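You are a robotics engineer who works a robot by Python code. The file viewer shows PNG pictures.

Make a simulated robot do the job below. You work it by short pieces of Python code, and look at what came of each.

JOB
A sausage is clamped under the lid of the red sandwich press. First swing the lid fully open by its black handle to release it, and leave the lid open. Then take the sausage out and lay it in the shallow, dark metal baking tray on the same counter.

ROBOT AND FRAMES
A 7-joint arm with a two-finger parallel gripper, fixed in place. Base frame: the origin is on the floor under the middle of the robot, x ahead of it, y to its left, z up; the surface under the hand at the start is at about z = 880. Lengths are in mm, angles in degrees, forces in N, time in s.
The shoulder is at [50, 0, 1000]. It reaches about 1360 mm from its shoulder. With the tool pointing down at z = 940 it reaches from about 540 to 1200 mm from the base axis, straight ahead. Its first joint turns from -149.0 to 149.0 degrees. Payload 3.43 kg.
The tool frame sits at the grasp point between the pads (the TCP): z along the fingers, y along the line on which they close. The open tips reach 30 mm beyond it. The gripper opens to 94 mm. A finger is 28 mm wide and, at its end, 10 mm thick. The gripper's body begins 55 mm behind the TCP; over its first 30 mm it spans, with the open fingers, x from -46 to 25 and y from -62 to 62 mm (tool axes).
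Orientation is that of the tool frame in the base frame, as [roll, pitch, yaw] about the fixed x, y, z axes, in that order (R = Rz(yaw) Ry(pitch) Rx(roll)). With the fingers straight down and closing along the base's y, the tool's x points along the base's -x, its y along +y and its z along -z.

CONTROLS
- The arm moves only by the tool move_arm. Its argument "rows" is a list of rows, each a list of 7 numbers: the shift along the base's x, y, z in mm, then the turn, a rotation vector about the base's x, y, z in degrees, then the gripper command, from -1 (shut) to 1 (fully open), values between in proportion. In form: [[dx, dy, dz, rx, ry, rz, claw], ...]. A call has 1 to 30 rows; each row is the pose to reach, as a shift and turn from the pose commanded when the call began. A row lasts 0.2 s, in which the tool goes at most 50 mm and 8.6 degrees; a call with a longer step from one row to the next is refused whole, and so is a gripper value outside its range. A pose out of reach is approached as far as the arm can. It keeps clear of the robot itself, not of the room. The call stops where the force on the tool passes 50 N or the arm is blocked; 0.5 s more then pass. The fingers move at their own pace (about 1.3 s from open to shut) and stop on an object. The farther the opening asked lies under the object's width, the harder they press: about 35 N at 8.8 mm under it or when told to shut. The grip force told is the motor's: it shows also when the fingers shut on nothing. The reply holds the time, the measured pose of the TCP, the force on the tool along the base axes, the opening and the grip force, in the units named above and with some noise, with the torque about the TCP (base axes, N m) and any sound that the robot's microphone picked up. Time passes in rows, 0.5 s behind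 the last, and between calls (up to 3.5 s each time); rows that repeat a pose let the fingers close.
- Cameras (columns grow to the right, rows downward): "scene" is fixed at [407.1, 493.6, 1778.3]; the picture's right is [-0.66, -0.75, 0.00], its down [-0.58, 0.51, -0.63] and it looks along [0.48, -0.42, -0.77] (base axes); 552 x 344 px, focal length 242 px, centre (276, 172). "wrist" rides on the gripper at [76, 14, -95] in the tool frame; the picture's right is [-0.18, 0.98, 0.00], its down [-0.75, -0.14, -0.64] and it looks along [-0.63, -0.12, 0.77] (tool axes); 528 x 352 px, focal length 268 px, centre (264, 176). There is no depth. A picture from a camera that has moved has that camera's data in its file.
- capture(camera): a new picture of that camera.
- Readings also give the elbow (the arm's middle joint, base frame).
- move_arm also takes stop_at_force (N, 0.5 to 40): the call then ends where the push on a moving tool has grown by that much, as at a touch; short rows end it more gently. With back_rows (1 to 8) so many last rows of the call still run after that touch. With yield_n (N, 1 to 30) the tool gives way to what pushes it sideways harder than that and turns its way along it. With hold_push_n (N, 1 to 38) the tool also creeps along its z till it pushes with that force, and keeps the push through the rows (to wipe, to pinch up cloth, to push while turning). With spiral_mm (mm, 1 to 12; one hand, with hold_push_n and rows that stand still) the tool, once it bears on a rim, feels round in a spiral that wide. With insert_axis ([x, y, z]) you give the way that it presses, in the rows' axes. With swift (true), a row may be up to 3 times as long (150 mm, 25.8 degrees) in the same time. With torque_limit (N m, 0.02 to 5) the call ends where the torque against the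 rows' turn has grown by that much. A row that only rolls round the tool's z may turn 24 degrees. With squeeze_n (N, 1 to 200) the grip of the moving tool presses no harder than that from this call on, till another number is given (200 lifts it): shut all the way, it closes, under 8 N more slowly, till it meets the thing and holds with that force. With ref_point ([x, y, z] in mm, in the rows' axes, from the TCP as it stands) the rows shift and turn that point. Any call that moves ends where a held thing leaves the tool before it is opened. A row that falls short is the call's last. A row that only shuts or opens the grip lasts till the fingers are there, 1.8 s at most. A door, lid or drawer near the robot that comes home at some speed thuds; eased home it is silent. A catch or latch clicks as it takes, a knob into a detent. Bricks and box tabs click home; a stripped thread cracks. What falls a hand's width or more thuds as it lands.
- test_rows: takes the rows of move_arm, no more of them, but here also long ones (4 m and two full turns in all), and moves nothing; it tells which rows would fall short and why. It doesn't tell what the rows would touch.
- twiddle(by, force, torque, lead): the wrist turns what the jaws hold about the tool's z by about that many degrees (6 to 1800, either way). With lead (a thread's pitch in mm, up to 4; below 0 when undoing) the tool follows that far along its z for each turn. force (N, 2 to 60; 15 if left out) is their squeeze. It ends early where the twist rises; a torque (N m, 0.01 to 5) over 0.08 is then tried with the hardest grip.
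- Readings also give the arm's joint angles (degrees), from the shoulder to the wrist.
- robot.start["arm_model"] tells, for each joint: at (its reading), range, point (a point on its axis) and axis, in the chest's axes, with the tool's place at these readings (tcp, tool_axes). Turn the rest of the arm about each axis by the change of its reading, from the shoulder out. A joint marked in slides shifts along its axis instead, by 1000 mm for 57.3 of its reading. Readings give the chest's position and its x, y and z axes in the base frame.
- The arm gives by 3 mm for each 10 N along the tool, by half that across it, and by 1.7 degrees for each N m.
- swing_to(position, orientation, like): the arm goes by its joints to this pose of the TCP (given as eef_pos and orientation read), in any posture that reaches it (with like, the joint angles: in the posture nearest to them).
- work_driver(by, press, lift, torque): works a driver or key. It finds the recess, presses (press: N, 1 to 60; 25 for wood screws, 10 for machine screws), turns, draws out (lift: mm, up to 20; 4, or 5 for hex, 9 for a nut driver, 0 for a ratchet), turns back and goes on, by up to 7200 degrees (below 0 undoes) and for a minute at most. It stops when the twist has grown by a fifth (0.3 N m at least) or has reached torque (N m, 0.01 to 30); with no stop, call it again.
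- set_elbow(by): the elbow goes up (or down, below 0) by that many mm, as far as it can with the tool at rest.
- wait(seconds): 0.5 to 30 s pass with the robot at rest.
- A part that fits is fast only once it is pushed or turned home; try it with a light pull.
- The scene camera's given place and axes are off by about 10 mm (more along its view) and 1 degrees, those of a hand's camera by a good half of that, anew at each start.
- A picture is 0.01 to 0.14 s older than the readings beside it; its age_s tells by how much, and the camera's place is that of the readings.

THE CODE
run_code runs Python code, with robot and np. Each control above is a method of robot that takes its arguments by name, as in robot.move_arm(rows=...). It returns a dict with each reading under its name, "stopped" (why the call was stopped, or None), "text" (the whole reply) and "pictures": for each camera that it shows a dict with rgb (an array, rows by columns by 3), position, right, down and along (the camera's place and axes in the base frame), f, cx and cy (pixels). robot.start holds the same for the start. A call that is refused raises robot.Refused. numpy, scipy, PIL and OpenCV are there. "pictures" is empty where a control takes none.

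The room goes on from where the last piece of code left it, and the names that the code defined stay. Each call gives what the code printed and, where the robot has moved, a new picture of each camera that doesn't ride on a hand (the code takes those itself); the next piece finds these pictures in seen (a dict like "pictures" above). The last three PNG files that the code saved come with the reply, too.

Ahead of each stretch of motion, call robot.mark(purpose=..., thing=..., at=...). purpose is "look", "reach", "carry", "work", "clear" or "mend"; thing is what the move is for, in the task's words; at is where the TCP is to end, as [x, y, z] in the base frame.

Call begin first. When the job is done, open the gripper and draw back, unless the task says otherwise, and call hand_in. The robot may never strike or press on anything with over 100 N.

Request:
begin()

```text
The code runs in /workdir/runs/start0.
t: 0.0
eef_pos: [973.6, -128.4, 1137.6]
orientation: [-179.9, 0.0, -180.0]
ft_force: [0.7, 0.4, 0.0]
ft_torque: [-0.01, 0.0, 0.0]
opening: 93.8
gripper_force: 0.0
joint angles: [7.9, 109.9, 14.1, 14.1, 0.0, -109.9, -7.9]
elbow: [881.9, -114.2, 1301.9]
chest position: [0.1, 0.4, 1000.5]
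chest axes: [[1.0, 0.0, 0.0], [0.0, 1.0, 0.0], [0.0, 0.0, 1.0]]
at 0 s; pictures: scene
```

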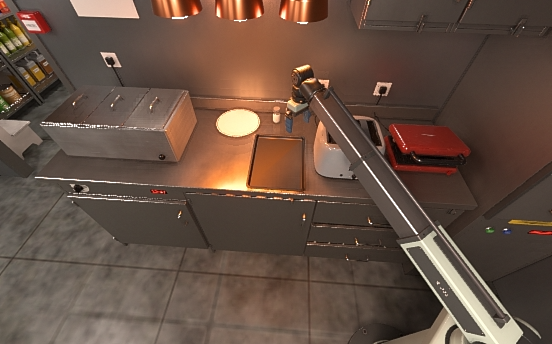

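```python
from PIL import Image
import cv2, json
print(robot.start.keys())
print({k:v for k,v in robot.start.items() if k not in ('pictures',)})
def save(p,name,scale=2,crop=None):
    im=Image.fromarray(p['rgb'])
    if crop: im=im.crop(crop)
    im=im.resize((int(im.width*scale),int(im.height*scale)),Image.LANCZOS)
    im.save(name)
s=robot.capture(camera='scene'); print(s.keys())
S=s['pictures']['scene']
w=robot.capture(camera='wrist'); W0=w['pictures']['wrist']
print({k:v for k,v in S.items() if k!='rgb'})
print({k:v for k,v in W0.items() if k!='rgb'})
save(S,'s.png',2.5)
save(S,'s2.png',7,(350,95,500,215))
save(W0,'w.png',2.5)
```

```text
dict_keys(['stopped', 'text', 't', 'eef_pos', 'orientation', 'ft_force', 'ft_torque', 'opening', 'gripper_force', 'joint angles', 'elbow', 'chest position', 'chest axes', 'pictures', 'arm_model'])
{'stopped': None, 'text': 't: 0.0\neef_pos: [973.6, -128.4, 1137.6]\norientation: [-179.9, 0.0, -180.0]\nft_force: [0.7, 0.4, 0.0]\nft_torque: [-0.01, 0.0, 0.0]\nopening: 93.8\ngripper_force: 0.0\njoint angles: [7.9, 109.9, 14.1, 14.1, 0.0, -109.9, -7.9]\nelbow: [881.9, -114.2, 1301.9]\nchest position: [0.1, 0.4, 1000.5]\nchest axes: [[1.0, 0.0, 0.0], [0.0, 1.0, 0.0], [0.0, 0.0, 1.0]]', 't': 0.0, 'eef_pos': [973.6, -128.4, 1137.6], 'orientation': [-179.9, 0.0, -180.0], 'ft_force': [0.7, 0.4, 0.0], 'ft_torque': [-0.01, 0.0, 0.0], 'opening': 93.8, 'gripper_force': 0.0, 'joint angles': [7.9, 109.9, 14.1, 14.1, 0.0, -109.9, -7.9], 'elbow': [881.9, -114.2, 1301.9], 'chest position': [0.1, 0.4, 1000.5], 'chest axes': [[1.0, 0.0, 0.0], [0.0, 1.0, 0.0], [0.0, 0.0, 1.0]], 'arm_model': {'at': [7.88, 109.87, 14.09, 14.09, -0.01, -109.87, -7.88], 'range': [[-147.0, 147.0], [38.0, 138.0], [0.0, 19.0], [0.0, 19.0], [-164.0, 164.0], [-115.0, 115.0], [-172.0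, 172.0]], 'point': [[50.0, 0.0, -130.0], [50.0, 0.0, 0.0], [633.2, -80.7, 212.7], [881.0, -114.9, 303.2], [881.0, -114.9, 303.2], [974.1, -127.8, 337.1], [974.1, -127.8, 272.1]], 'axis': [[0.0, 0.0, -1.0], [-0.137, -0.9906, 0.0], [0.9316, -0.1289, 0.3399], [0.9316, -0.1289, 0.3399], [0.9316, -0.1289, 0.3399], [-0.1371, -0.9906, 0.0001], [0.0, -0.0002, -1.0]], 'slides': [False, False, True, True, False, False, False], 'tcp': [974.1, -127.9, 137.1], 'tool_axes': [[-1.0, 0.0, 0.0], [0.0, 1.0, -0.0002], [0.0, -0.0002, -1.0]]}}
dict_keys(['stopped', 'text', 'taken', 'pictures'])
{'position': array([ 407.1,  493.6, 1778.3]), 'right': array([-0.6627, -0.7489,  0.    ]), 'down': array([-0.5788,  0.5121, -0.6346]), 'along': array([ 0.4753, -0.4205, -0.7728]), 'f': 241.7, 'cx': 276.0, 'cy': 172.0, 'age_s': 0.041}
{'position': array([ 897.5, -112.5, 1232.6]), 'right': array([0.1831, 0.9831, 0.0013]), 'down': array([ 0.7521, -0.1409,  0.6438]), 'along': array([ 0.6331, -0.1169, -0.7652]), 'f': 268.2, 'cx': 264.0, 'cy': 176.0, 'age_s': 0.054}
at 0 s; pictures: s.png, s2.png, w.png
```

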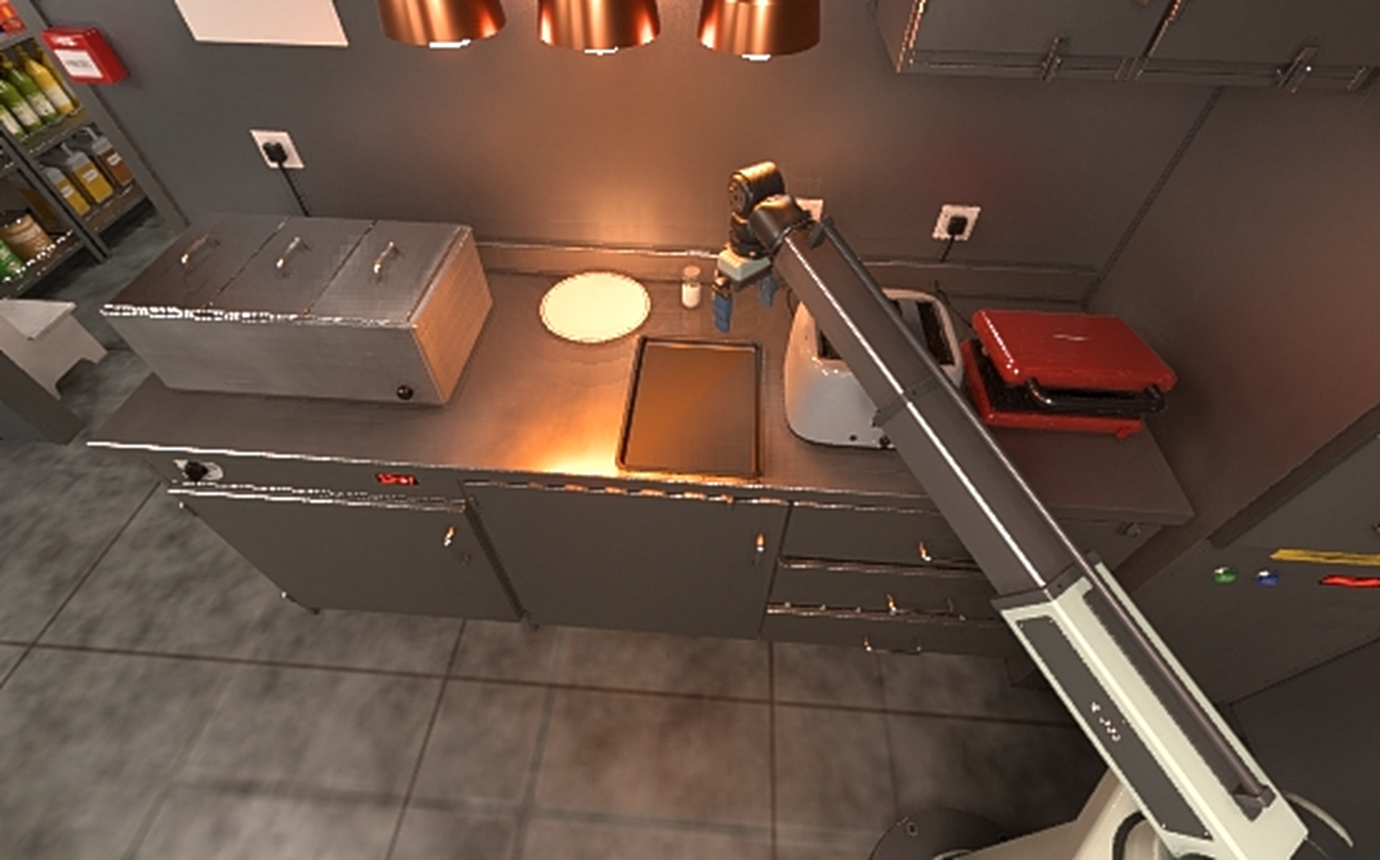

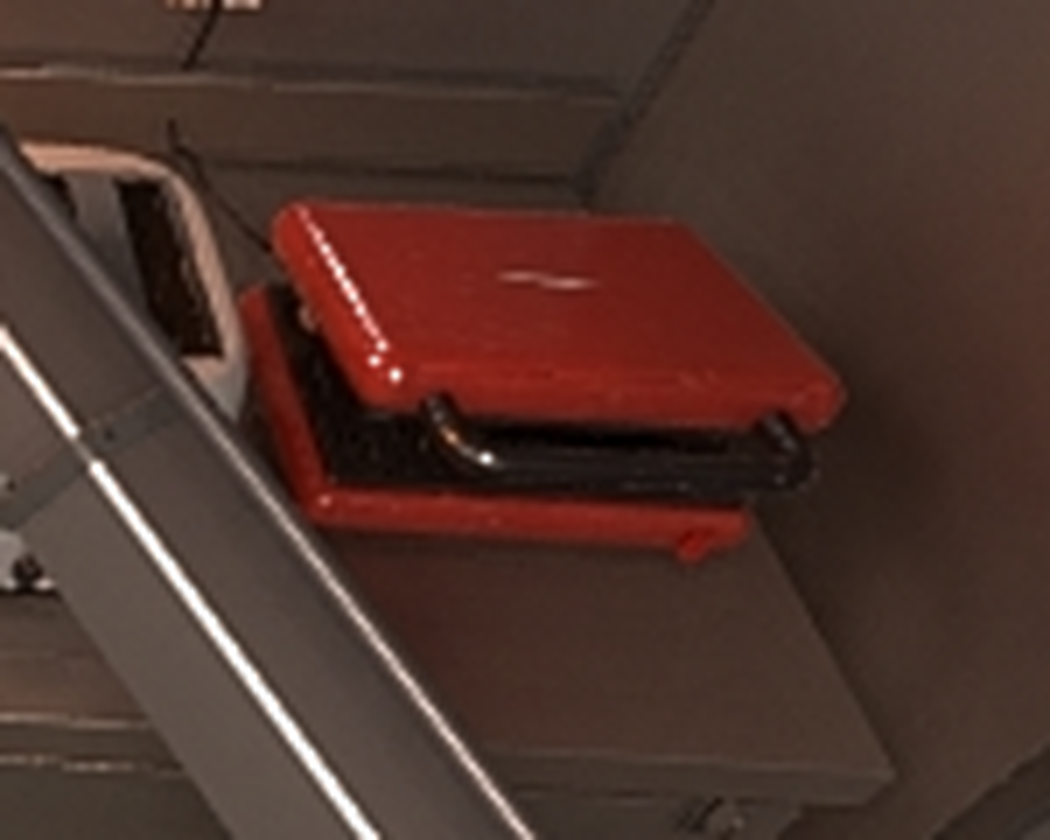

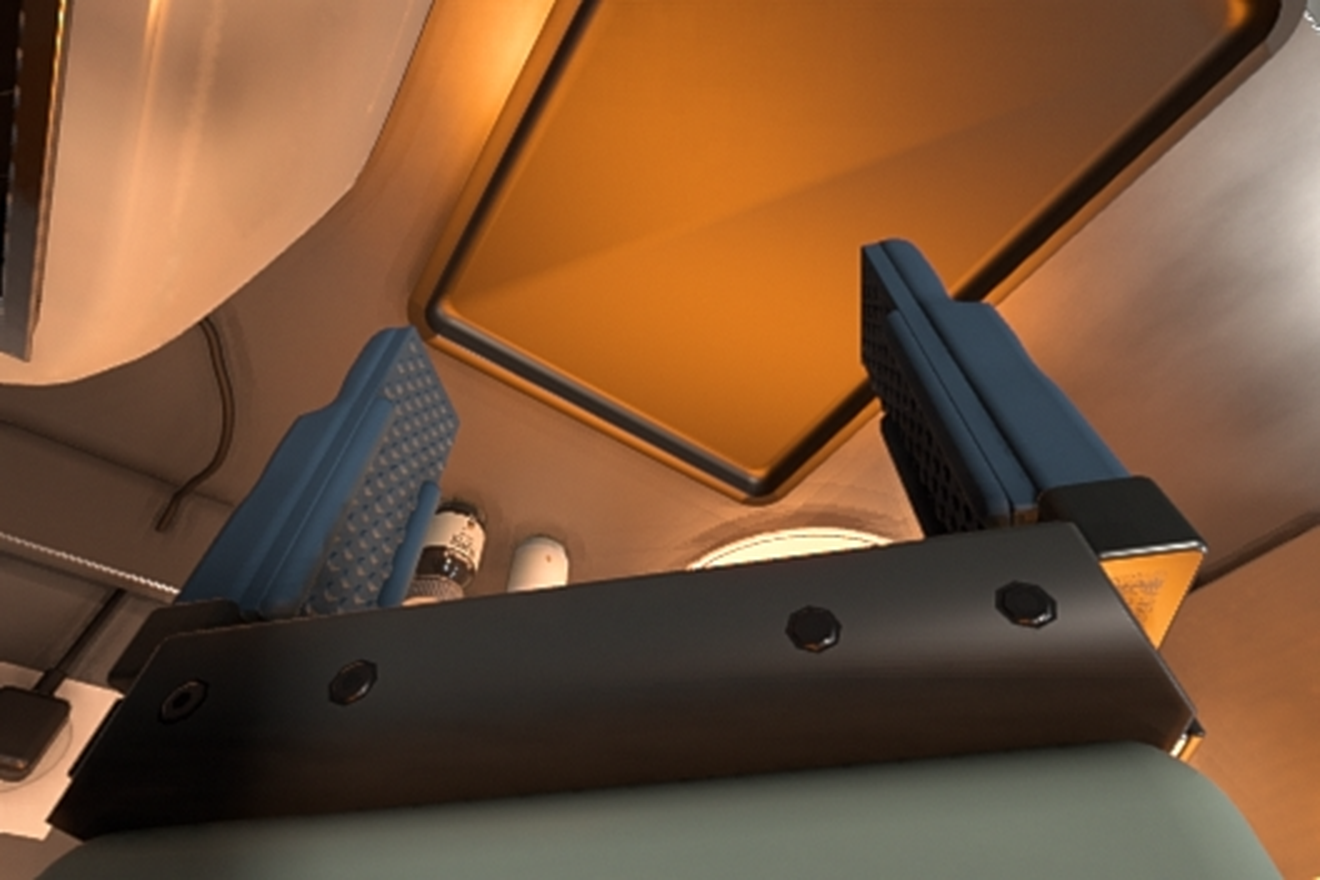

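```python
def ray(p,u,v):
    d=p['along']+p['right']*(u-p['cx'])/p['f']+p['down']*(v-p['cy'])/p['f']
    return np.array(p['position'],float),d/np.linalg.norm(d)
def onz(p,u,v,z):
    o,d=ray(p,u,v); return o+d*(z-o[2])/d[2]
def proj(p,X):
    X=np.array(X,float)-p['position']
    z=X@p['along']
    return np.stack([p['cx']+p['f']*(X@p['right'])/z,p['cy']+p['f']*(X@p['down'])/z],-1)
def tri(obs):
    A=np.zeros((3,3));b=np.zeros(3)
    for p,u,v in obs:
        o,d=ray(p,u,v);M=np.eye(3)-np.outer(d,d);A+=M;b+=M@o
    X=np.linalg.solve(A,b)
    return X,[np.round(proj(p,X)-[u,v],1) for p,u,v in obs]
np.set_printoptions(precision=1,suppress=True)
for n,(u,v) in dict(cfl=(88,442),cfr=(1193,515),cbr=(1085,305),tr_bl=(638,337),tr_br=(762,340),tr_fr=(760,479),tr_fl=(615,470),toast_fl=(800,440),toast_fr=(895,447)).items():
    print(n,onz(S,u/2.5,v/2.5,880))
def c(u,v): return 350+u/7,95+v/7
for n,(u,v) in dict(base_fl=(310,525),base_fr=(745,545),base_bl=(240,300),lid_bl=(285,205),lid_br=(685,220),lid_fr=(843,385),lid_fl=(385,385),h_l=(480,462),h_r=(800,475),h_m=(640,472)).items():
    print(n,[onz(S,*c(u,v),z) for z in (890,930,970,1010)])
for n,(u,v) in dict(a=(410,325),b=(765,503),c=(1290,20)).items():
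    print(n,onz(W0,u/2.5,v/2.5,895))
print(proj(S,[973.6,-128.4,1137.6])*2.5)
```

```text
cfl [1692.7  877.6  880. ]
cfr [ 242.7 -519.1  880. ]
cbr [ 633.7 -929.1  880. ]
tr_bl [1233.9  -85.   880. ]
tr_br [1046.2 -282.5  880. ]
tr_fr [790.3 -14.  880. ]
tr_fl [979.5 169.9 880. ]
toast_fl [ 802.8 -135.3  880. ]
toast_fr [ 673.2 -256.4  880. ]
base_fl [array([ 587.4, -422.1,  890. ]), array([ 579.3, -380.9,  930. ]), array([ 571.1, -339.7,  970. ]), array([ 563. , -298.4, 1010. ])]
base_fr [array([ 382.5, -627. ,  890. ]), array([ 383.6, -576.5,  930. ]), array([ 384.7, -526.1,  970. ]), array([ 385.8, -475.6, 1010. ])]
base_bl [array([ 745.4, -583.5,  890. ]), array([ 730.2, -535. ,  930. ]), array([ 714.9, -486.5,  970. ]), array([ 699.7, -438. , 1010. ])]
lid_bl [array([ 784.4, -709.6,  890. ]), array([ 767.4, -655.4,  930. ]), array([ 750.4, -601.2,  970. ]), array([ 733.4, -547. , 1010. ])]
lid_br [array([ 561.1, -933.8,  890. ]), array([ 554.2, -869.5,  930. ]), array([ 547.2, -805.3,  970. ]), array([ 540.3, -741. , 1010. ])]
lid_fr [array([ 400.8, -835.1,  890. ]), array([ 401. , -775.3,  930. ]), array([ 401.3, -715.4,  970. ]), array([ 401.6, -655.6, 1010. ])]
lid_fl [array([ 623.6, -583.3,  890. ]), array([ 613.9, -534.8,  930. ]), array([ 604.1, -486.3,  970. ]), array([ 594.4, -437.8, 1010. ])]
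h_l [array([ 539.3, -563.8,  890. ]), array([ 533.4, -516.2,  930. ]), array([ 527.4, -468.6,  970. ]), array([ 521.5, -421. , 1010. ])]
h_r [array([ 384.5, -720.3,  890. ]), array([ 385.5, -665.6,  930. ]), array([ 386.5, -611. ,  970. ]), array([ 387.6, -556.3, 1010. ])]
h_m [array([ 460.1, -639.1,  890. ]), array([ 457.8, -588.1,  930. ]), array([ 455.4, -537.1,  970. ]), array([ 453. , -486.1, 1010. ])]
a [1065.4 -289.5  895. ]
b [1248.5 -101.1  895. ]
c [994.1 146.4 895. ]
[743.2 288.7]
at 0 s; pictures: none, as the robot has not moved
```

```python
ang=np.radians(43.9)
e=np.array([np.cos(ang),np.sin(ang),0]); n=np.array([np.sin(ang),-np.cos(ang),0]); Z=np.array([0,0,1.])
def cf(X): X=np.array(X); return np.array([X@e,X@n,X[2]])
def onplane(p,u,v,nn,d0):
    o,d=ray(p,u,v); return o+d*(d0-o@nn)/(d@nn)
# average several stills
ims=[robot.capture(camera='scene')['pictures']['scene']['rgb'].astype(float) for i in range(8)]
Sa=dict(S); Sa['rgb']=np.clip(255*(np.mean(ims,0)/255)**0.7,0,255).astype(np.uint8)
save(Sa,'s.png',5,(320,0,552,140))
save(Sa,'s2.png',10,(375,110,485,185))
print(cf(onz(S,1085/2.5,305/2.5,880)),cf(onz(S,1193/2.5,515/2.5,880)))
for uv in [(875,20),(897,68),(1215,90)]:
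    print(uv,[cf(onplane(S,uv[0]/2.5,uv[1]/2.5,n,d)) for d in (780,830,1130)])
```

```text
[-187.6 1108.8  880. ] [-185.1  542.3  880. ]
(875, 20) [array([ 482.1,  780. , 1530.8]), array([ 473.1,  830. , 1516.3]), array([ 419.1, 1130. , 1429.2])]
(897, 68) [array([ 442.7,  780. , 1479.5]), array([ 431.4,  830. , 1462. ]), array([ 363.6, 1130. , 1357. ])]
(1215, 90) [array([  49.2,  780. , 1465.9]), array([  14.9,  830. , 1447.6]), array([-191.3, 1130. , 1337.8])]
at 0 s; pictures: s.png, s2.png
```

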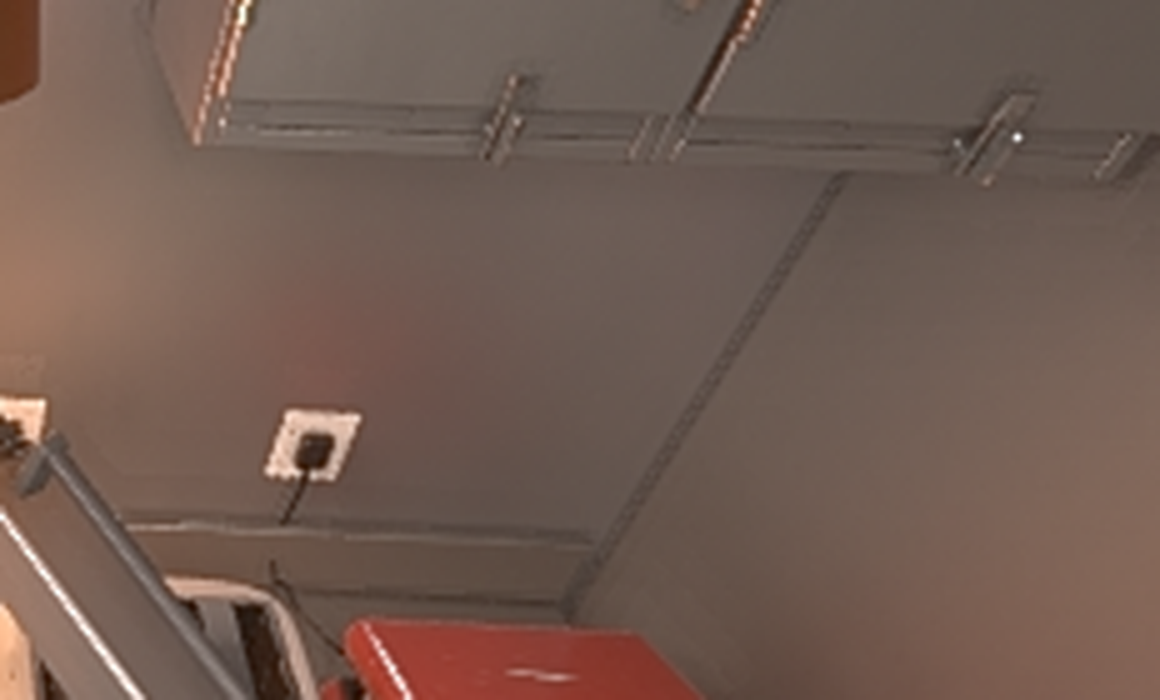

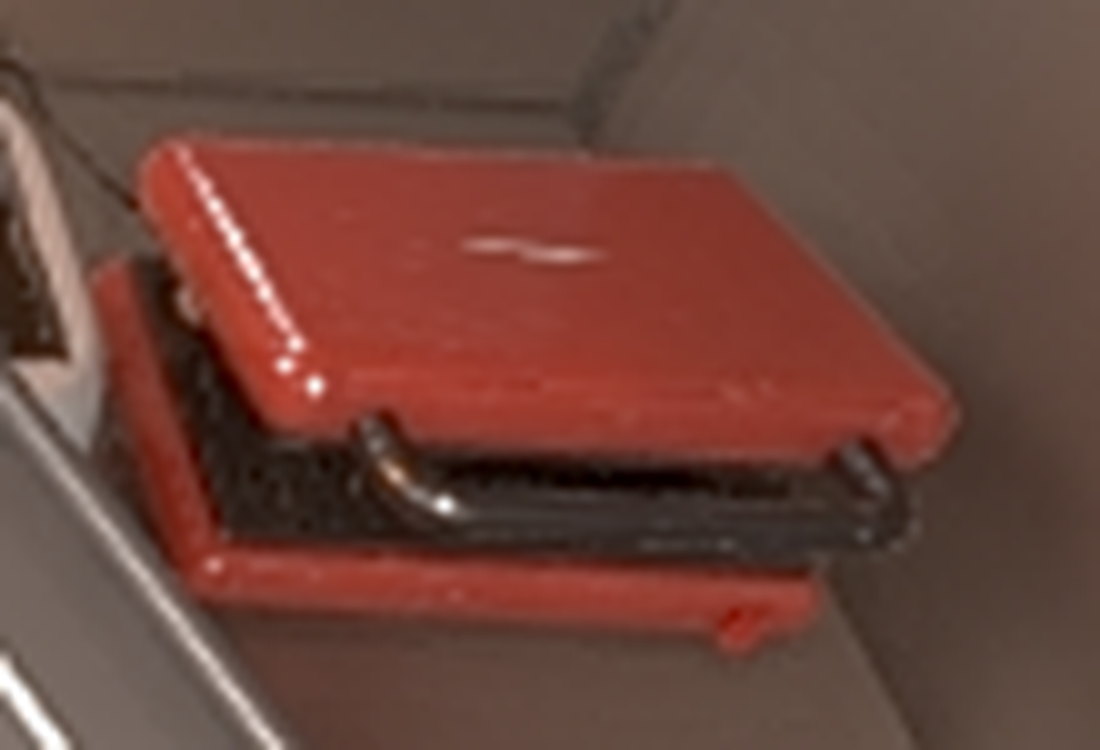

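```python
from scipy.spatial.transform import Rotation as Rot, Slerp
from scipy.interpolate import PchipInterpolator, CubicSpline
print([cf(onplane(S,u/2.5,v/2.5,e,a)) for u,v in [(935,292),(958,368)] for a in (280,310)])
print('lamp',[cf(onplane(S,757/2.5,58/2.5,n,b)) for b in (750,830,900)])
def bf(a,b,z): return a*e+b*n+z*Z
def Rtilt(th,ee=None,nn=None):
    ee=e if ee is None else ee; nn=n if nn is None else nn
    t=np.radians(th); z=np.cos(t)*nn-np.sin(t)*Z
    return Rot.from_matrix(np.stack([ee,np.cross(z,ee),z],1))
cmd={'p':np.array([973.6,-128.4,1137.6]),'R':Rot.from_euler('xyz',[180,0,180],degrees=True)}
def mkrows(poses):
    return [list(map(float,np.r_[p-cmd['p'],(R*cmd['R'].inv()).as_rotvec(degrees=True),g])) for p,R,g in poses]
def steps(poses):
    P=[cmd['p']]+[p for p,R,g in poses]; Rs=[cmd['R']]+[R for p,R,g in poses]
    return max(np.linalg.norm(P[i+1]-P[i]) for i in range(len(poses))),max(np.degrees((Rs[i+1]*Rs[i].inv()).magnitude()) for i in range(len(poses)))
def go(poses,**kw):
    r=robot.move_arm(rows=mkrows(poses),**kw)
    if r['stopped'] or 'yield_n' in kw:
        cmd['p']=np.array(r['eef_pos']);cmd['R']=Rot.from_euler('xyz',r['orientation'],degrees=True)
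    else:
        cmd['p'],cmd['R']=poses[-1][0].copy(),poses[-1][1]
    print(r['text']); print('counter frame',cf(r['eef_pos']))
    return r
def ease(N,k=0.25):
    t=(np.arange(N)+.5)/N; v=np.minimum(1,np.minimum(t,1-t)/k+0.15); return np.cumsum(v)/v.sum()
def bez(P,s):
    P=[np.array(p,float) for p in P]
    while len(P)>1: P=[(1-s)*P[i]+s*P[i+1] for i in range(len(P)-1)]
    return P[0]
def path(ctrl,R1,N,g0,g1=None):
    g1=g0 if g1 is None else g1
    sl=Slerp([0,1],Rot.concatenate([cmd['R'],R1]))
    return [(bez([cmd['p']]+ctrl,s),sl(min(s,1)),g0+(g1-g0)*min(s,1)) for s in ease(N)]
P1=path([bf(520,620,1150),bf(330,610,1185),bf(170,610,1170)],Rtilt(55),22,1)
print(steps(P1)); print([cf(p) for p,R,g in P1])
print(robot.test_rows(rows=mkrows(P1))['text'])
```

```text
[array([ 280. ,  808.5, 1119.9]), array([ 310. ,  734.1, 1175.4]), array([ 280. ,  617. , 1124.4]), array([ 310. ,  558.7, 1179.6])]
lamp [array([ 619.8,  750. , 1496.3]), array([ 618.2,  830. , 1468.9]), array([ 616.9,  900. , 1444.9])]
(np.float64(27.863021297459824), np.float64(7.660077394369577))
[array([ 608.7,  761.8, 1138.1]), array([ 601.9,  751.9, 1139.1]), array([ 591.6,  738.5, 1140.5]), array([ 577.3,  722.4, 1142.6]), array([ 558.4,  704.4, 1145.4]), array([ 537.5,  688. , 1148.5]), array([ 515.3,  673.6, 1151.6]), array([ 492. ,  661.1, 1154.9]), array([ 467.7,  650.3, 1158.1]), array([ 442.5,  641.1, 1161.2]), array([ 416.6,  633.5, 1164.1]), array([ 390. ,  627.1, 1166.7]), array([ 362.9,  622.1, 1169.1]), array([ 335.5,  618.1, 1171. ]), array([ 307.8,  615.1, 1172.5]), array([ 280.1,  612.9, 1173.4]), array([ 252.3,  611.4, 1173.7]), array([ 225.6,  610.6, 1173.3]), array([ 204.1,  610.2, 1172.4]), array([ 187.8,  610. , 1171.5]), array([ 176.4,  610. , 1170.6]), array([ 170.,  610.,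 1170.])]
every row is in reach
at 0 s; pictures: scene
```

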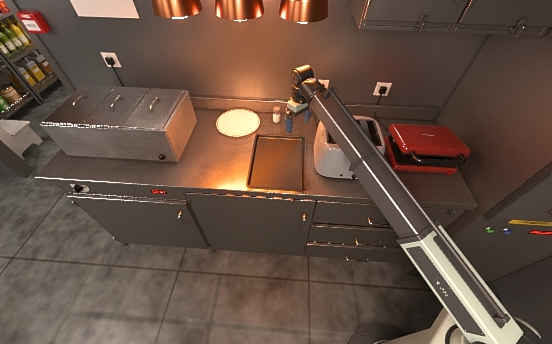

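```python
P1=path([bf(520,620,1175),bf(330,605,1205),bf(150,610,1160)],Rtilt(55),22,1)
print(steps(P1))
robot.mark(purpose='reach',thing='black handle of the sandwich press',at=list(map(float,bf(0,670,1005))))
r=go(P1)
def cap(cam,k=4):
    ps=[robot.capture(camera=cam)['pictures'][cam] for i in range(k)]
    p=dict(ps[-1]); p['rgb']=np.clip(255*(np.mean([q['rgb'].astype(float) for q in ps],0)/255)**0.75,0,255).astype(np.uint8)
    for kk in ('position','right','down','along'): p[kk]=np.mean([q[kk] for q in ps],0)
    return p
W1=cap('wrist'); save(W1,'w.png',3)
```

```text
(np.float64(30.065849394902454), np.float64(7.660077394369577))
t: 4.9
eef_pos: [532.3, -334.9, 1159.5]
orientation: [145.3, 0.0, 43.6]
ft_force: [-0.1, -0.4, -0.8]
ft_torque: [0.01, -0.01, -0.04]
opening: 93.8
gripper_force: 0.1
joint angles: [32.2, 124.3, 2.2, 2.2, -7.9, -90.2, 101.7]
elbow: [383.2, -206.1, 1268.2]
joints allow a turn about the tool's z of: [70.0, -270.0]
chest position: [0.1, 0.4, 1000.5]
chest axes: [[1.0, 0.0, 0.0], [0.0, 1.0, 0.0], [0.0, 0.0, 1.0]]
counter frame [ 151.3  610.4 1159.5]
at 5 s; pictures: scene, w.png
```

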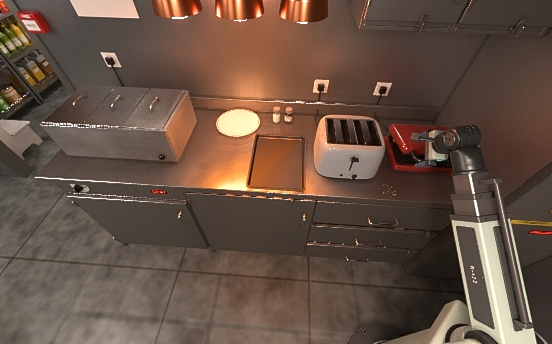

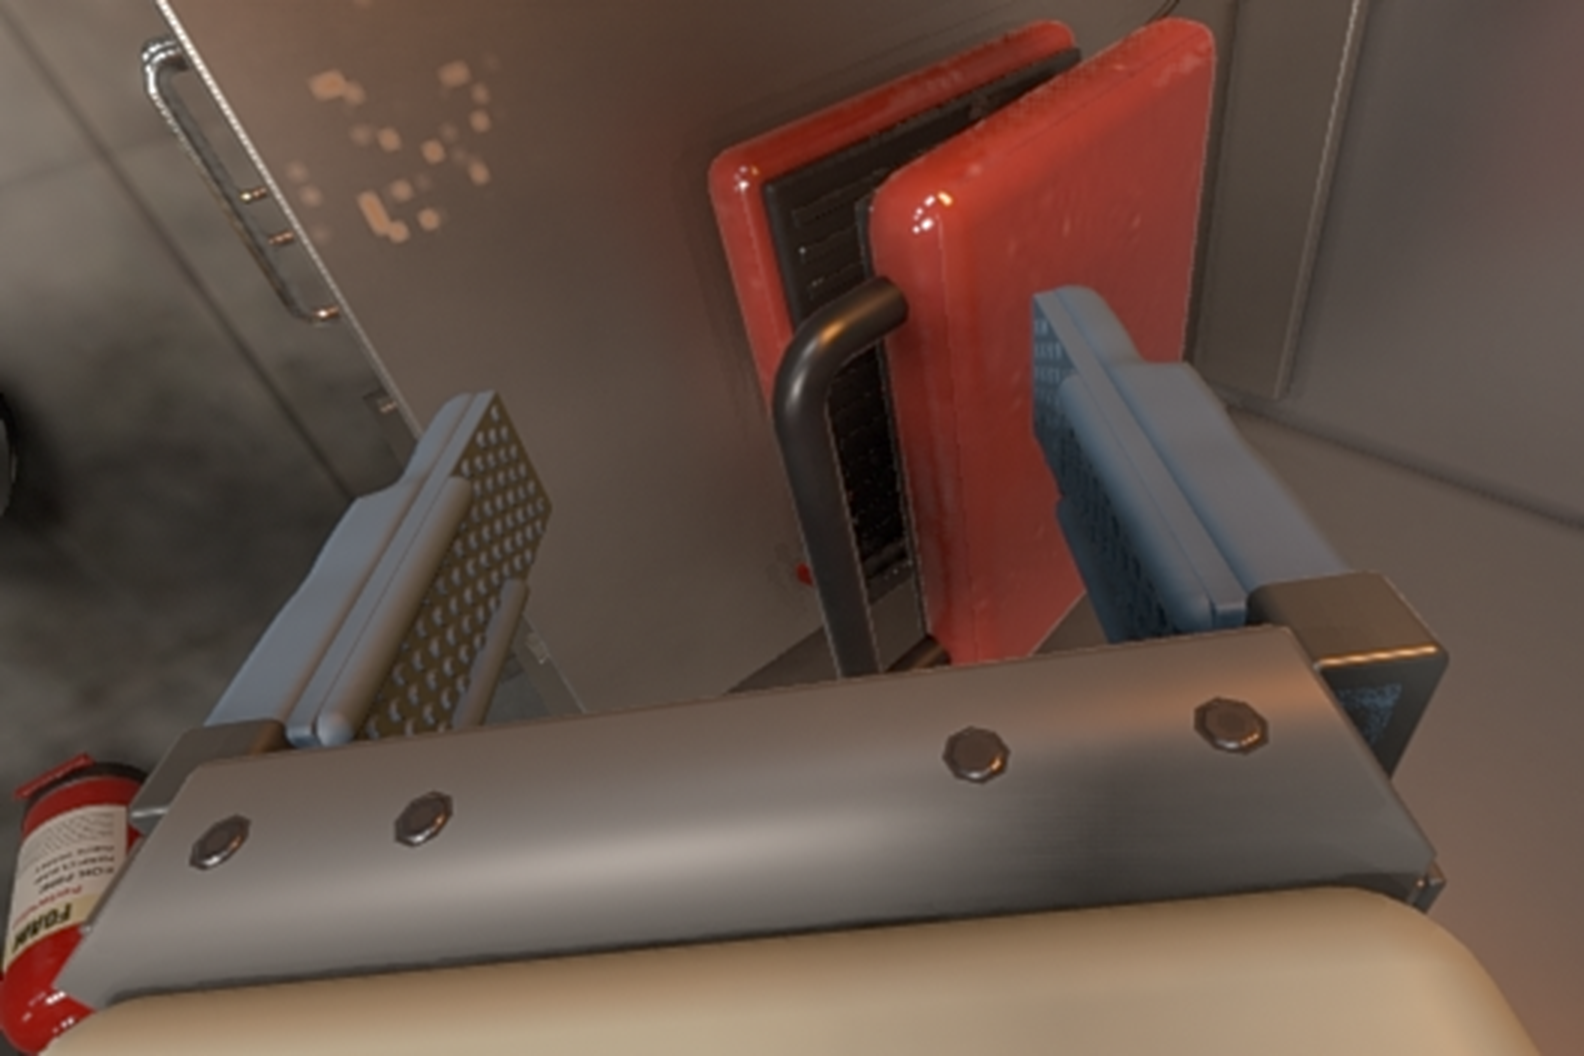

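```python
def sc(u,v): return (Sa,375+u/10,110+v/10)
def w1(u,v): return (W1,u/3,v/3)
for nme,o in dict(attL=[sc(372,425),w1(893,298)],attR=[sc(852,452),w1(937,650)],plFL=[sc(222,538),w1(768,183)],plBL=[sc(135,262),w1(1075,50)],knob=[sc(737,632),w1(806,574)],bend=[sc(425,500),w1(805,385)],lidBL=[sc(168,155),w1(1195,35)],baseFL=[sc(205,585),w1(722,170)]).items():
    X,er=tri(o); print(nme,cf(X),er)
print('edge',[cf(onz(W1,u/3,v/3,880)) for u,v in [(165,5),(300,255),(412,435)]])
print('back',[cf(onz(W1,u/3,v/3,880)) for u,v in [(1232,5),(1190,370)]])
save(W1,'w.png',6,(220,0,420,235))
S1=cap('scene'); save(S1,'s.png',6,(300,90,500,220))
```

```text
attL [ 10.9 847.3 881.2] [array([-0.9, -0.2]), array([-0.2,  2.3])]
attR [-149.   761.8  979.3] [array([ 1.4, -2.4]), array([-6.2, -2.1])]
plFL [ 91.9 789.4 855.7] [array([-1.2, -0.7]), array([-1.5,  4.2])]
plBL [134.2 905.6 947.1] [array([ 0.6, -2.4]), array([-9.2,  0.5])]
knob [-171.   759.7  844.9] [array([ 1.6, -1.1]), array([-2.9, -2.6])]
bend [ 27.1 746.7 932.5] [array([ 0.8, -0.1]), array([-0.7, -2.2])]
lidBL [ 151.4  879.5 1031.2] [array([ 1.1, -1.6]), array([-7.2, -2.8])]
baseFL [101.4 770.1 842. ] [array([-1.6, -0.9]), array([-1.8,  5.5])]
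edge [array([229.1, 574.3, 880. ]), array([147.6, 570.9, 880. ]), array([ 63.2, 572.9, 880. ])]
back [array([  96.2, 1159.2,  880. ]), array([-188.4, 1170.2,  880. ])]
at 5 s; pictures: w.png, s.png
```

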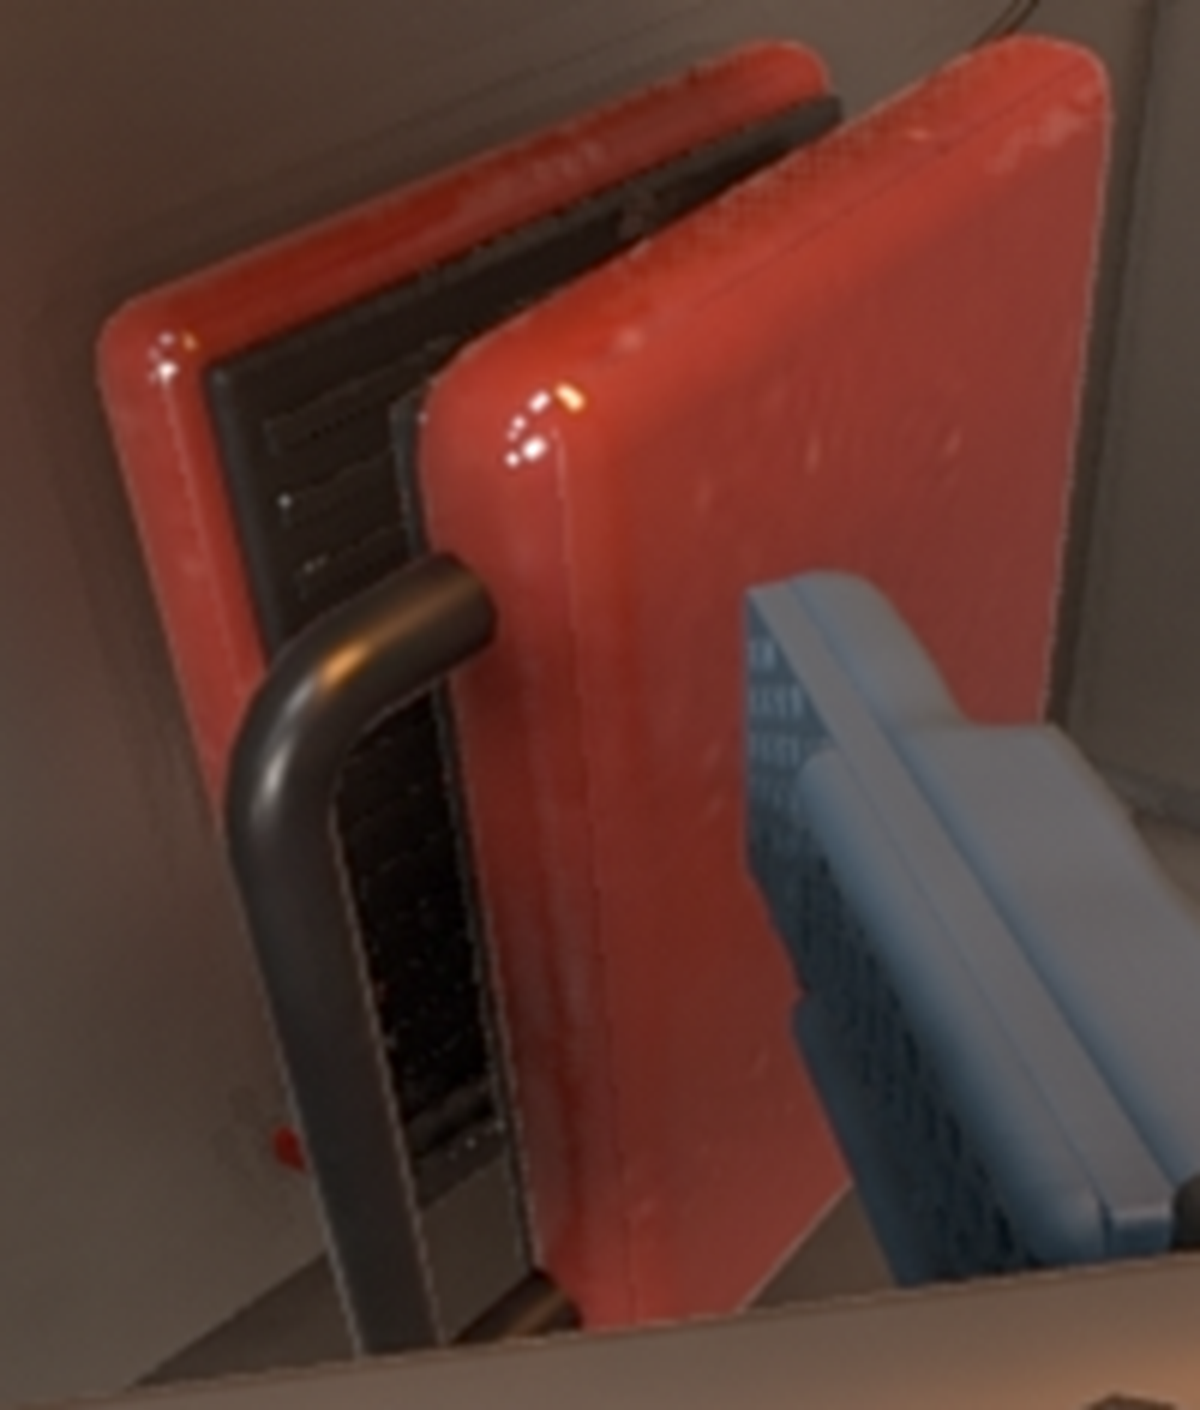

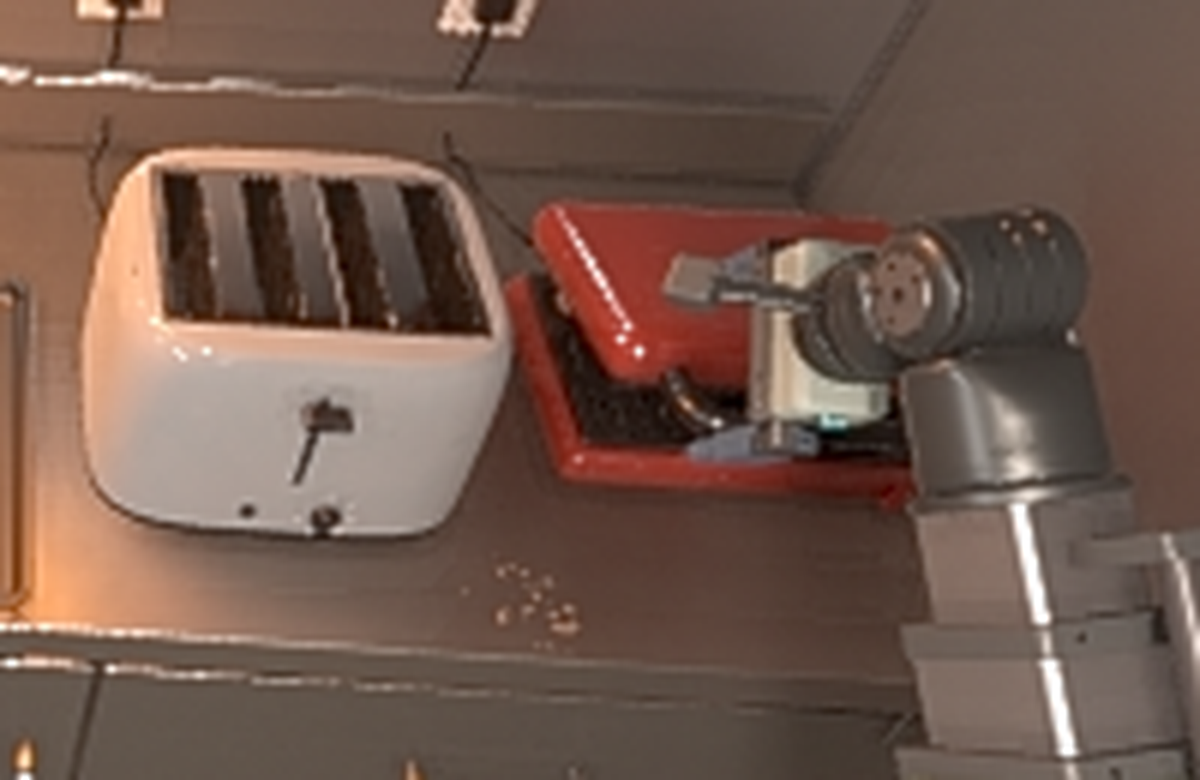

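```python
P2=path([bf(100,612,1140),bf(55,630,1105)],Rtilt(55),5,1)
print(steps(P2))
r=go(P2)
W2=cap('wrist'); save(W2,'w.png',3)
```

```text
(np.float64(28.047786894070388), np.float64(1.024464513043093e-14))
t: 6.4
eef_pos: [476.7, -415.3, 1106.3]
orientation: [145.1, -0.2, 43.7]
ft_force: [0.7, -1.0, 0.4]
ft_torque: [0.01, -0.02, 0.0]
opening: 93.8
gripper_force: 0.1
joint angles: [43.8, 119.2, 1.5, 1.5, -1.2, -84.3, 92.1]
elbow: [333.9, -270.8, 1221.0]
joints allow a turn about the tool's z of: [80.0, -260.0]
chest position: [0.1, 0.4, 1000.5]
chest axes: [[1.0, 0.0, 0.0], [0.0, 1.0, 0.0], [0.0, 0.0, 1.0]]
counter frame [  55.5  629.8 1106.3]
at 6 s; pictures: scene, w.png
```

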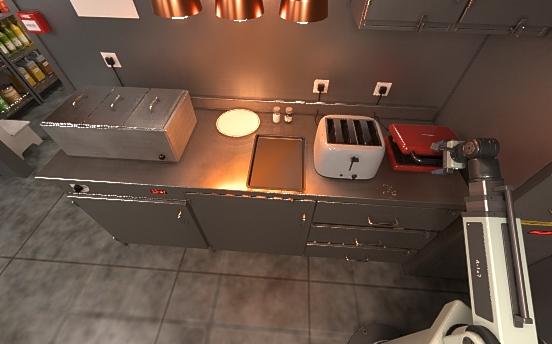

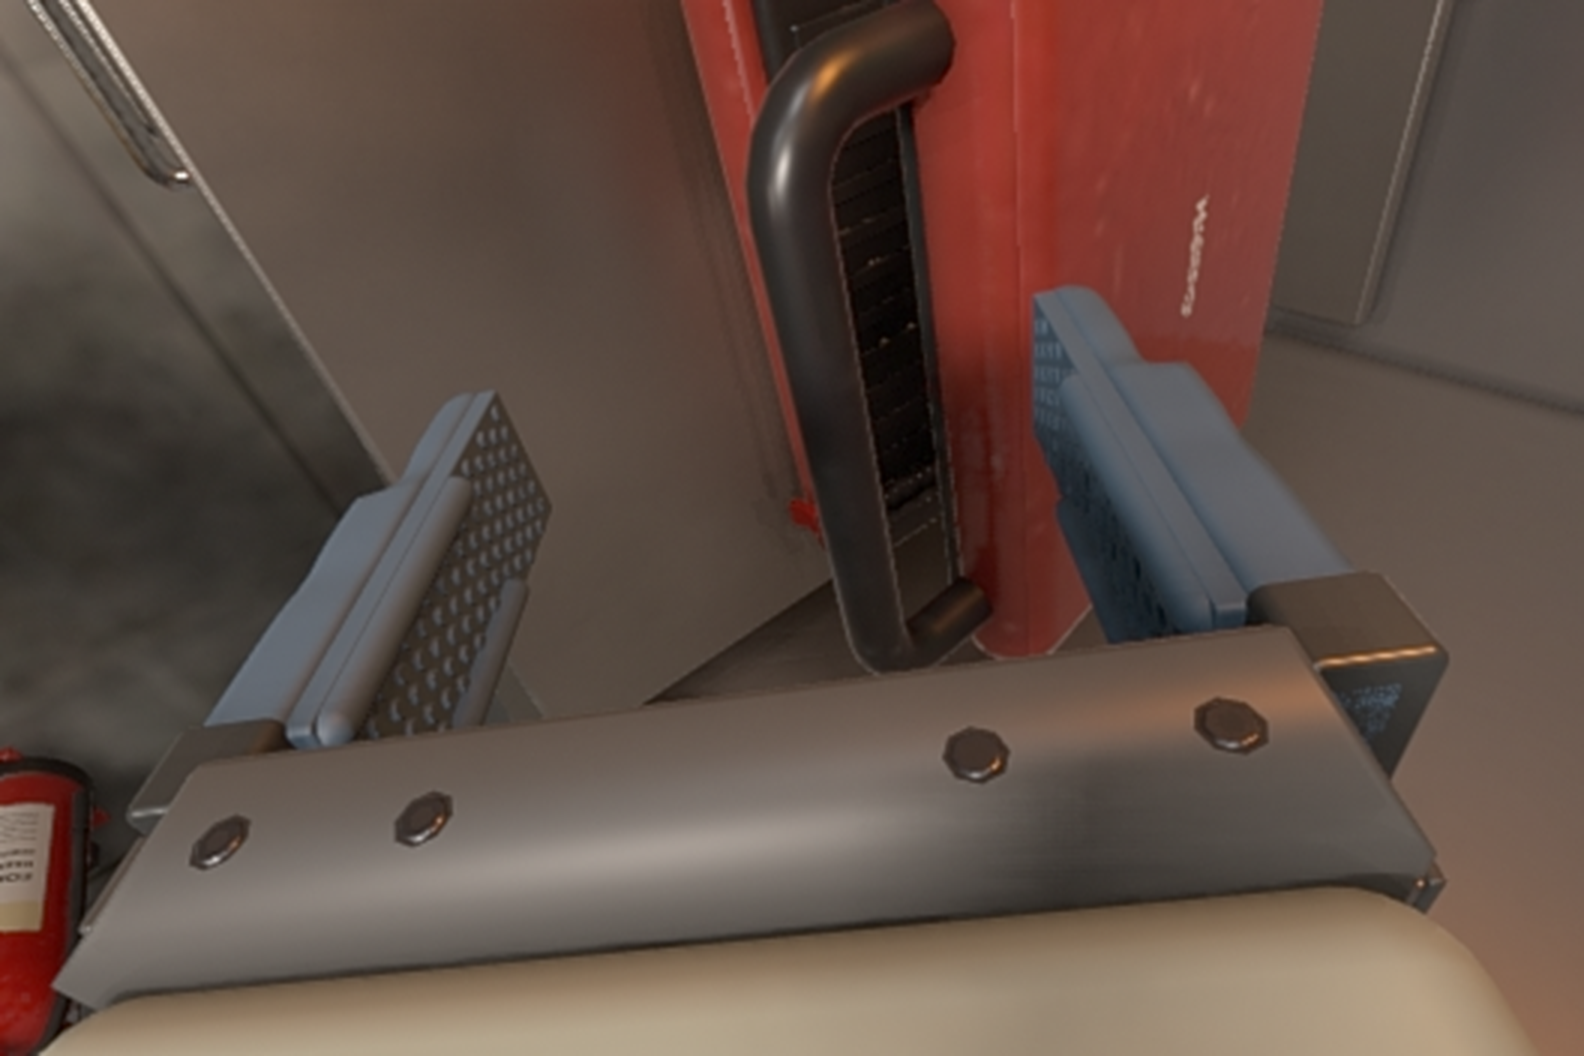

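```python
def w2(u,v): return (W2,u/3,v/3)
for nme,o in dict(attL=[w1(890,298),w2(925,40)],attR=[w1(937,648),w2(975,597)],attLedge=[w1(907,305),w2(955,45)],knob=[w1(803,572),w2(800,510)],bend=[w1(805,385),w2(795,150)],splash=[w1(1285,397),w2(1362,322)],drawer=[w1(325,315),w2(180,178)]).items():
    X,er=tri(o); print(nme,cf(X),er)
Rm=Rot.from_euler('xyz',r['orientation'],degrees=True); pm=np.array(r['eef_pos'])
for t in [(14,-47,30),(-14,-47,30),(14,47,30),(-14,47,30),(0,0,0)]:
    print(t,proj(W2,pm+Rm.apply(t))*3)
print('edge',[cf(onz(W2,u/3,v/3,880)) for u,v in [(85,0),(240,240),(392,475)]])
print('right edge',[cf(onz(W2,u/3,v/3,880)) for u,v in [(645,702),(830,578)]])
print(Rm.inv().apply(W2['position']-pm),Rm.inv().apply(W2['along'])*100)
```

```text
attL [  89.4  749.2 1008.2] [array([-0.1,  0. ]), array([0.2, 0. ])]
attR [-111.6  747.6 1015.6] [array([0.1, 0.1]), array([-0.2, -0.1])]
attLedge [  88.1  750.7 1017. ] [array([0.2, 0.1]), array([-0.4, -0. ])]
knob [-117.8  733.8  906. ] [array([ 0.2, -0. ]), array([-0.3,  0. ])]
bend [  79.1  697.6 1018.5] [array([-0.3,  0. ]), array([ 0.4, -0. ])]
splash [-207.6 1206.   947. ] [array([-0.6, -0.4]), array([0.7, 0.5])]
drawer [ 72.7 566.2 699.1] [array([-0.6,  0.6]), array([ 0.9, -0.6])]
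(14, -47, 30) [516.4 392.5]
(-14, -47, 30) [572.4 514. ]
(14, 47, 30) [1060.9  301.1]
(-14, 47, 30) [1056.4  442.3]
(0, 0, 0) [792.8 523.8]
edge [array([138.2, 577.2, 880. ]), array([ 73.8, 578. , 880. ]), array([-18.9, 579.2, 880. ])]
right edge [array([-203.8,  627.4,  880. ]), array([-199.9,  757. ,  880. ])]
[ 76.7  14.  -94.3] [-63.1 -11.6  76.7]
at 6 s; pictures: none, as the robot has not moved
```

```python
from scipy.optimize import least_squares
tips=[((14,-47,30),(495,391)),((-14,-47,30),(552,508)),((14,47,30),(1034,294)),((-14,47,30),(1033,432))]
def adj(p,x):
    B=np.stack([p['right'],p['down'],p['along']],1)
    q=dict(p); q['position']=p['position']+B@x[:3]
    B2=B@Rot.from_rotvec(np.radians(x[3:6])).as_matrix()
    q['right'],q['down'],q['along']=B2.T
    return q
def res(x):
    q=adj(W2,x)
    rr=[(proj(q,pm+Rm.apply(t))-np.array(uv)/3)/1.0 for t,uv in tips]
    return np.r_[np.ravel(rr),x[:3]/4,x[3:]/0.45]
sol=least_squares(res,np.zeros(6)); xc=sol.x; print(np.round(xc,2),res(xc))
W1c,W2c=adj(W1,xc),adj(W2,xc)
def w1(u,v): return (W1c,u/3,v/3)
def w2(u,v): return (W2c,u/3,v/3)
for nme,o in dict(attL=[w1(890,298),w2(925,40)],attR=[w1(937,648),w2(975,597)],knob=[w1(803,572),w2(800,510)],bend=[w1(805,385),w2(795,150)]).items():
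    X,er=tri(o); print(nme,cf(X),er)
print('edge',[cf(onz(W2c,u/3,v/3,880)) for u,v in [(85,0),(240,240),(392,475)]],[cf(onz(W1c,u/3,v/3,880)) for u,v in [(165,5),(300,255),(412,435)]])
# plate's left edge
for z in (920,930,940,950): print(z,cf(onz(W1c,768/3,183/3,z)),cf(onz(W1c,1078/3,52/3,z)))
save(W2,'w.png',6,(220,0,440,235))
```

```text
[ 3.7  1.  -0.8 -0.1  0.1  0.4] [-0.2 -1.   0.4  0.4 -0.1 -0.2 -0.   0.8  0.9  0.2 -0.2 -0.2  0.2  0.8]
attL [  87.9  751.7 1012.6] [array([-0.1,  0. ]), array([0.2, 0. ])]
attR [-111.5  748.4 1020.7] [array([0.1, 0.1]), array([-0.2, -0.1])]
knob [-117.8  735.4  911.7] [array([ 0.2, -0. ]), array([-0.3,  0. ])]
bend [  77.8  700.1 1022.7] [array([-0.3,  0. ]), array([ 0.4, -0. ])]
edge [array([137.3, 581. , 880. ]), array([ 72.4, 581.5, 880. ]), array([-21.3, 582.2, 880. ])] [array([228.1, 578.5, 880. ]), array([146. , 574.7, 880. ]), array([ 60.8, 576.3, 880. ])]
920 [115.4 762.3 920. ] [115.1 969.3 920. ]
930 [118.8 756.5 930. ] [118.5 957.2 930. ]
940 [122.2 750.6 940. ] [121.9 945.1 940. ]
950 [125.5 744.8 950. ] [125.2 933.  950. ]
at 6 s; pictures: w.png
```

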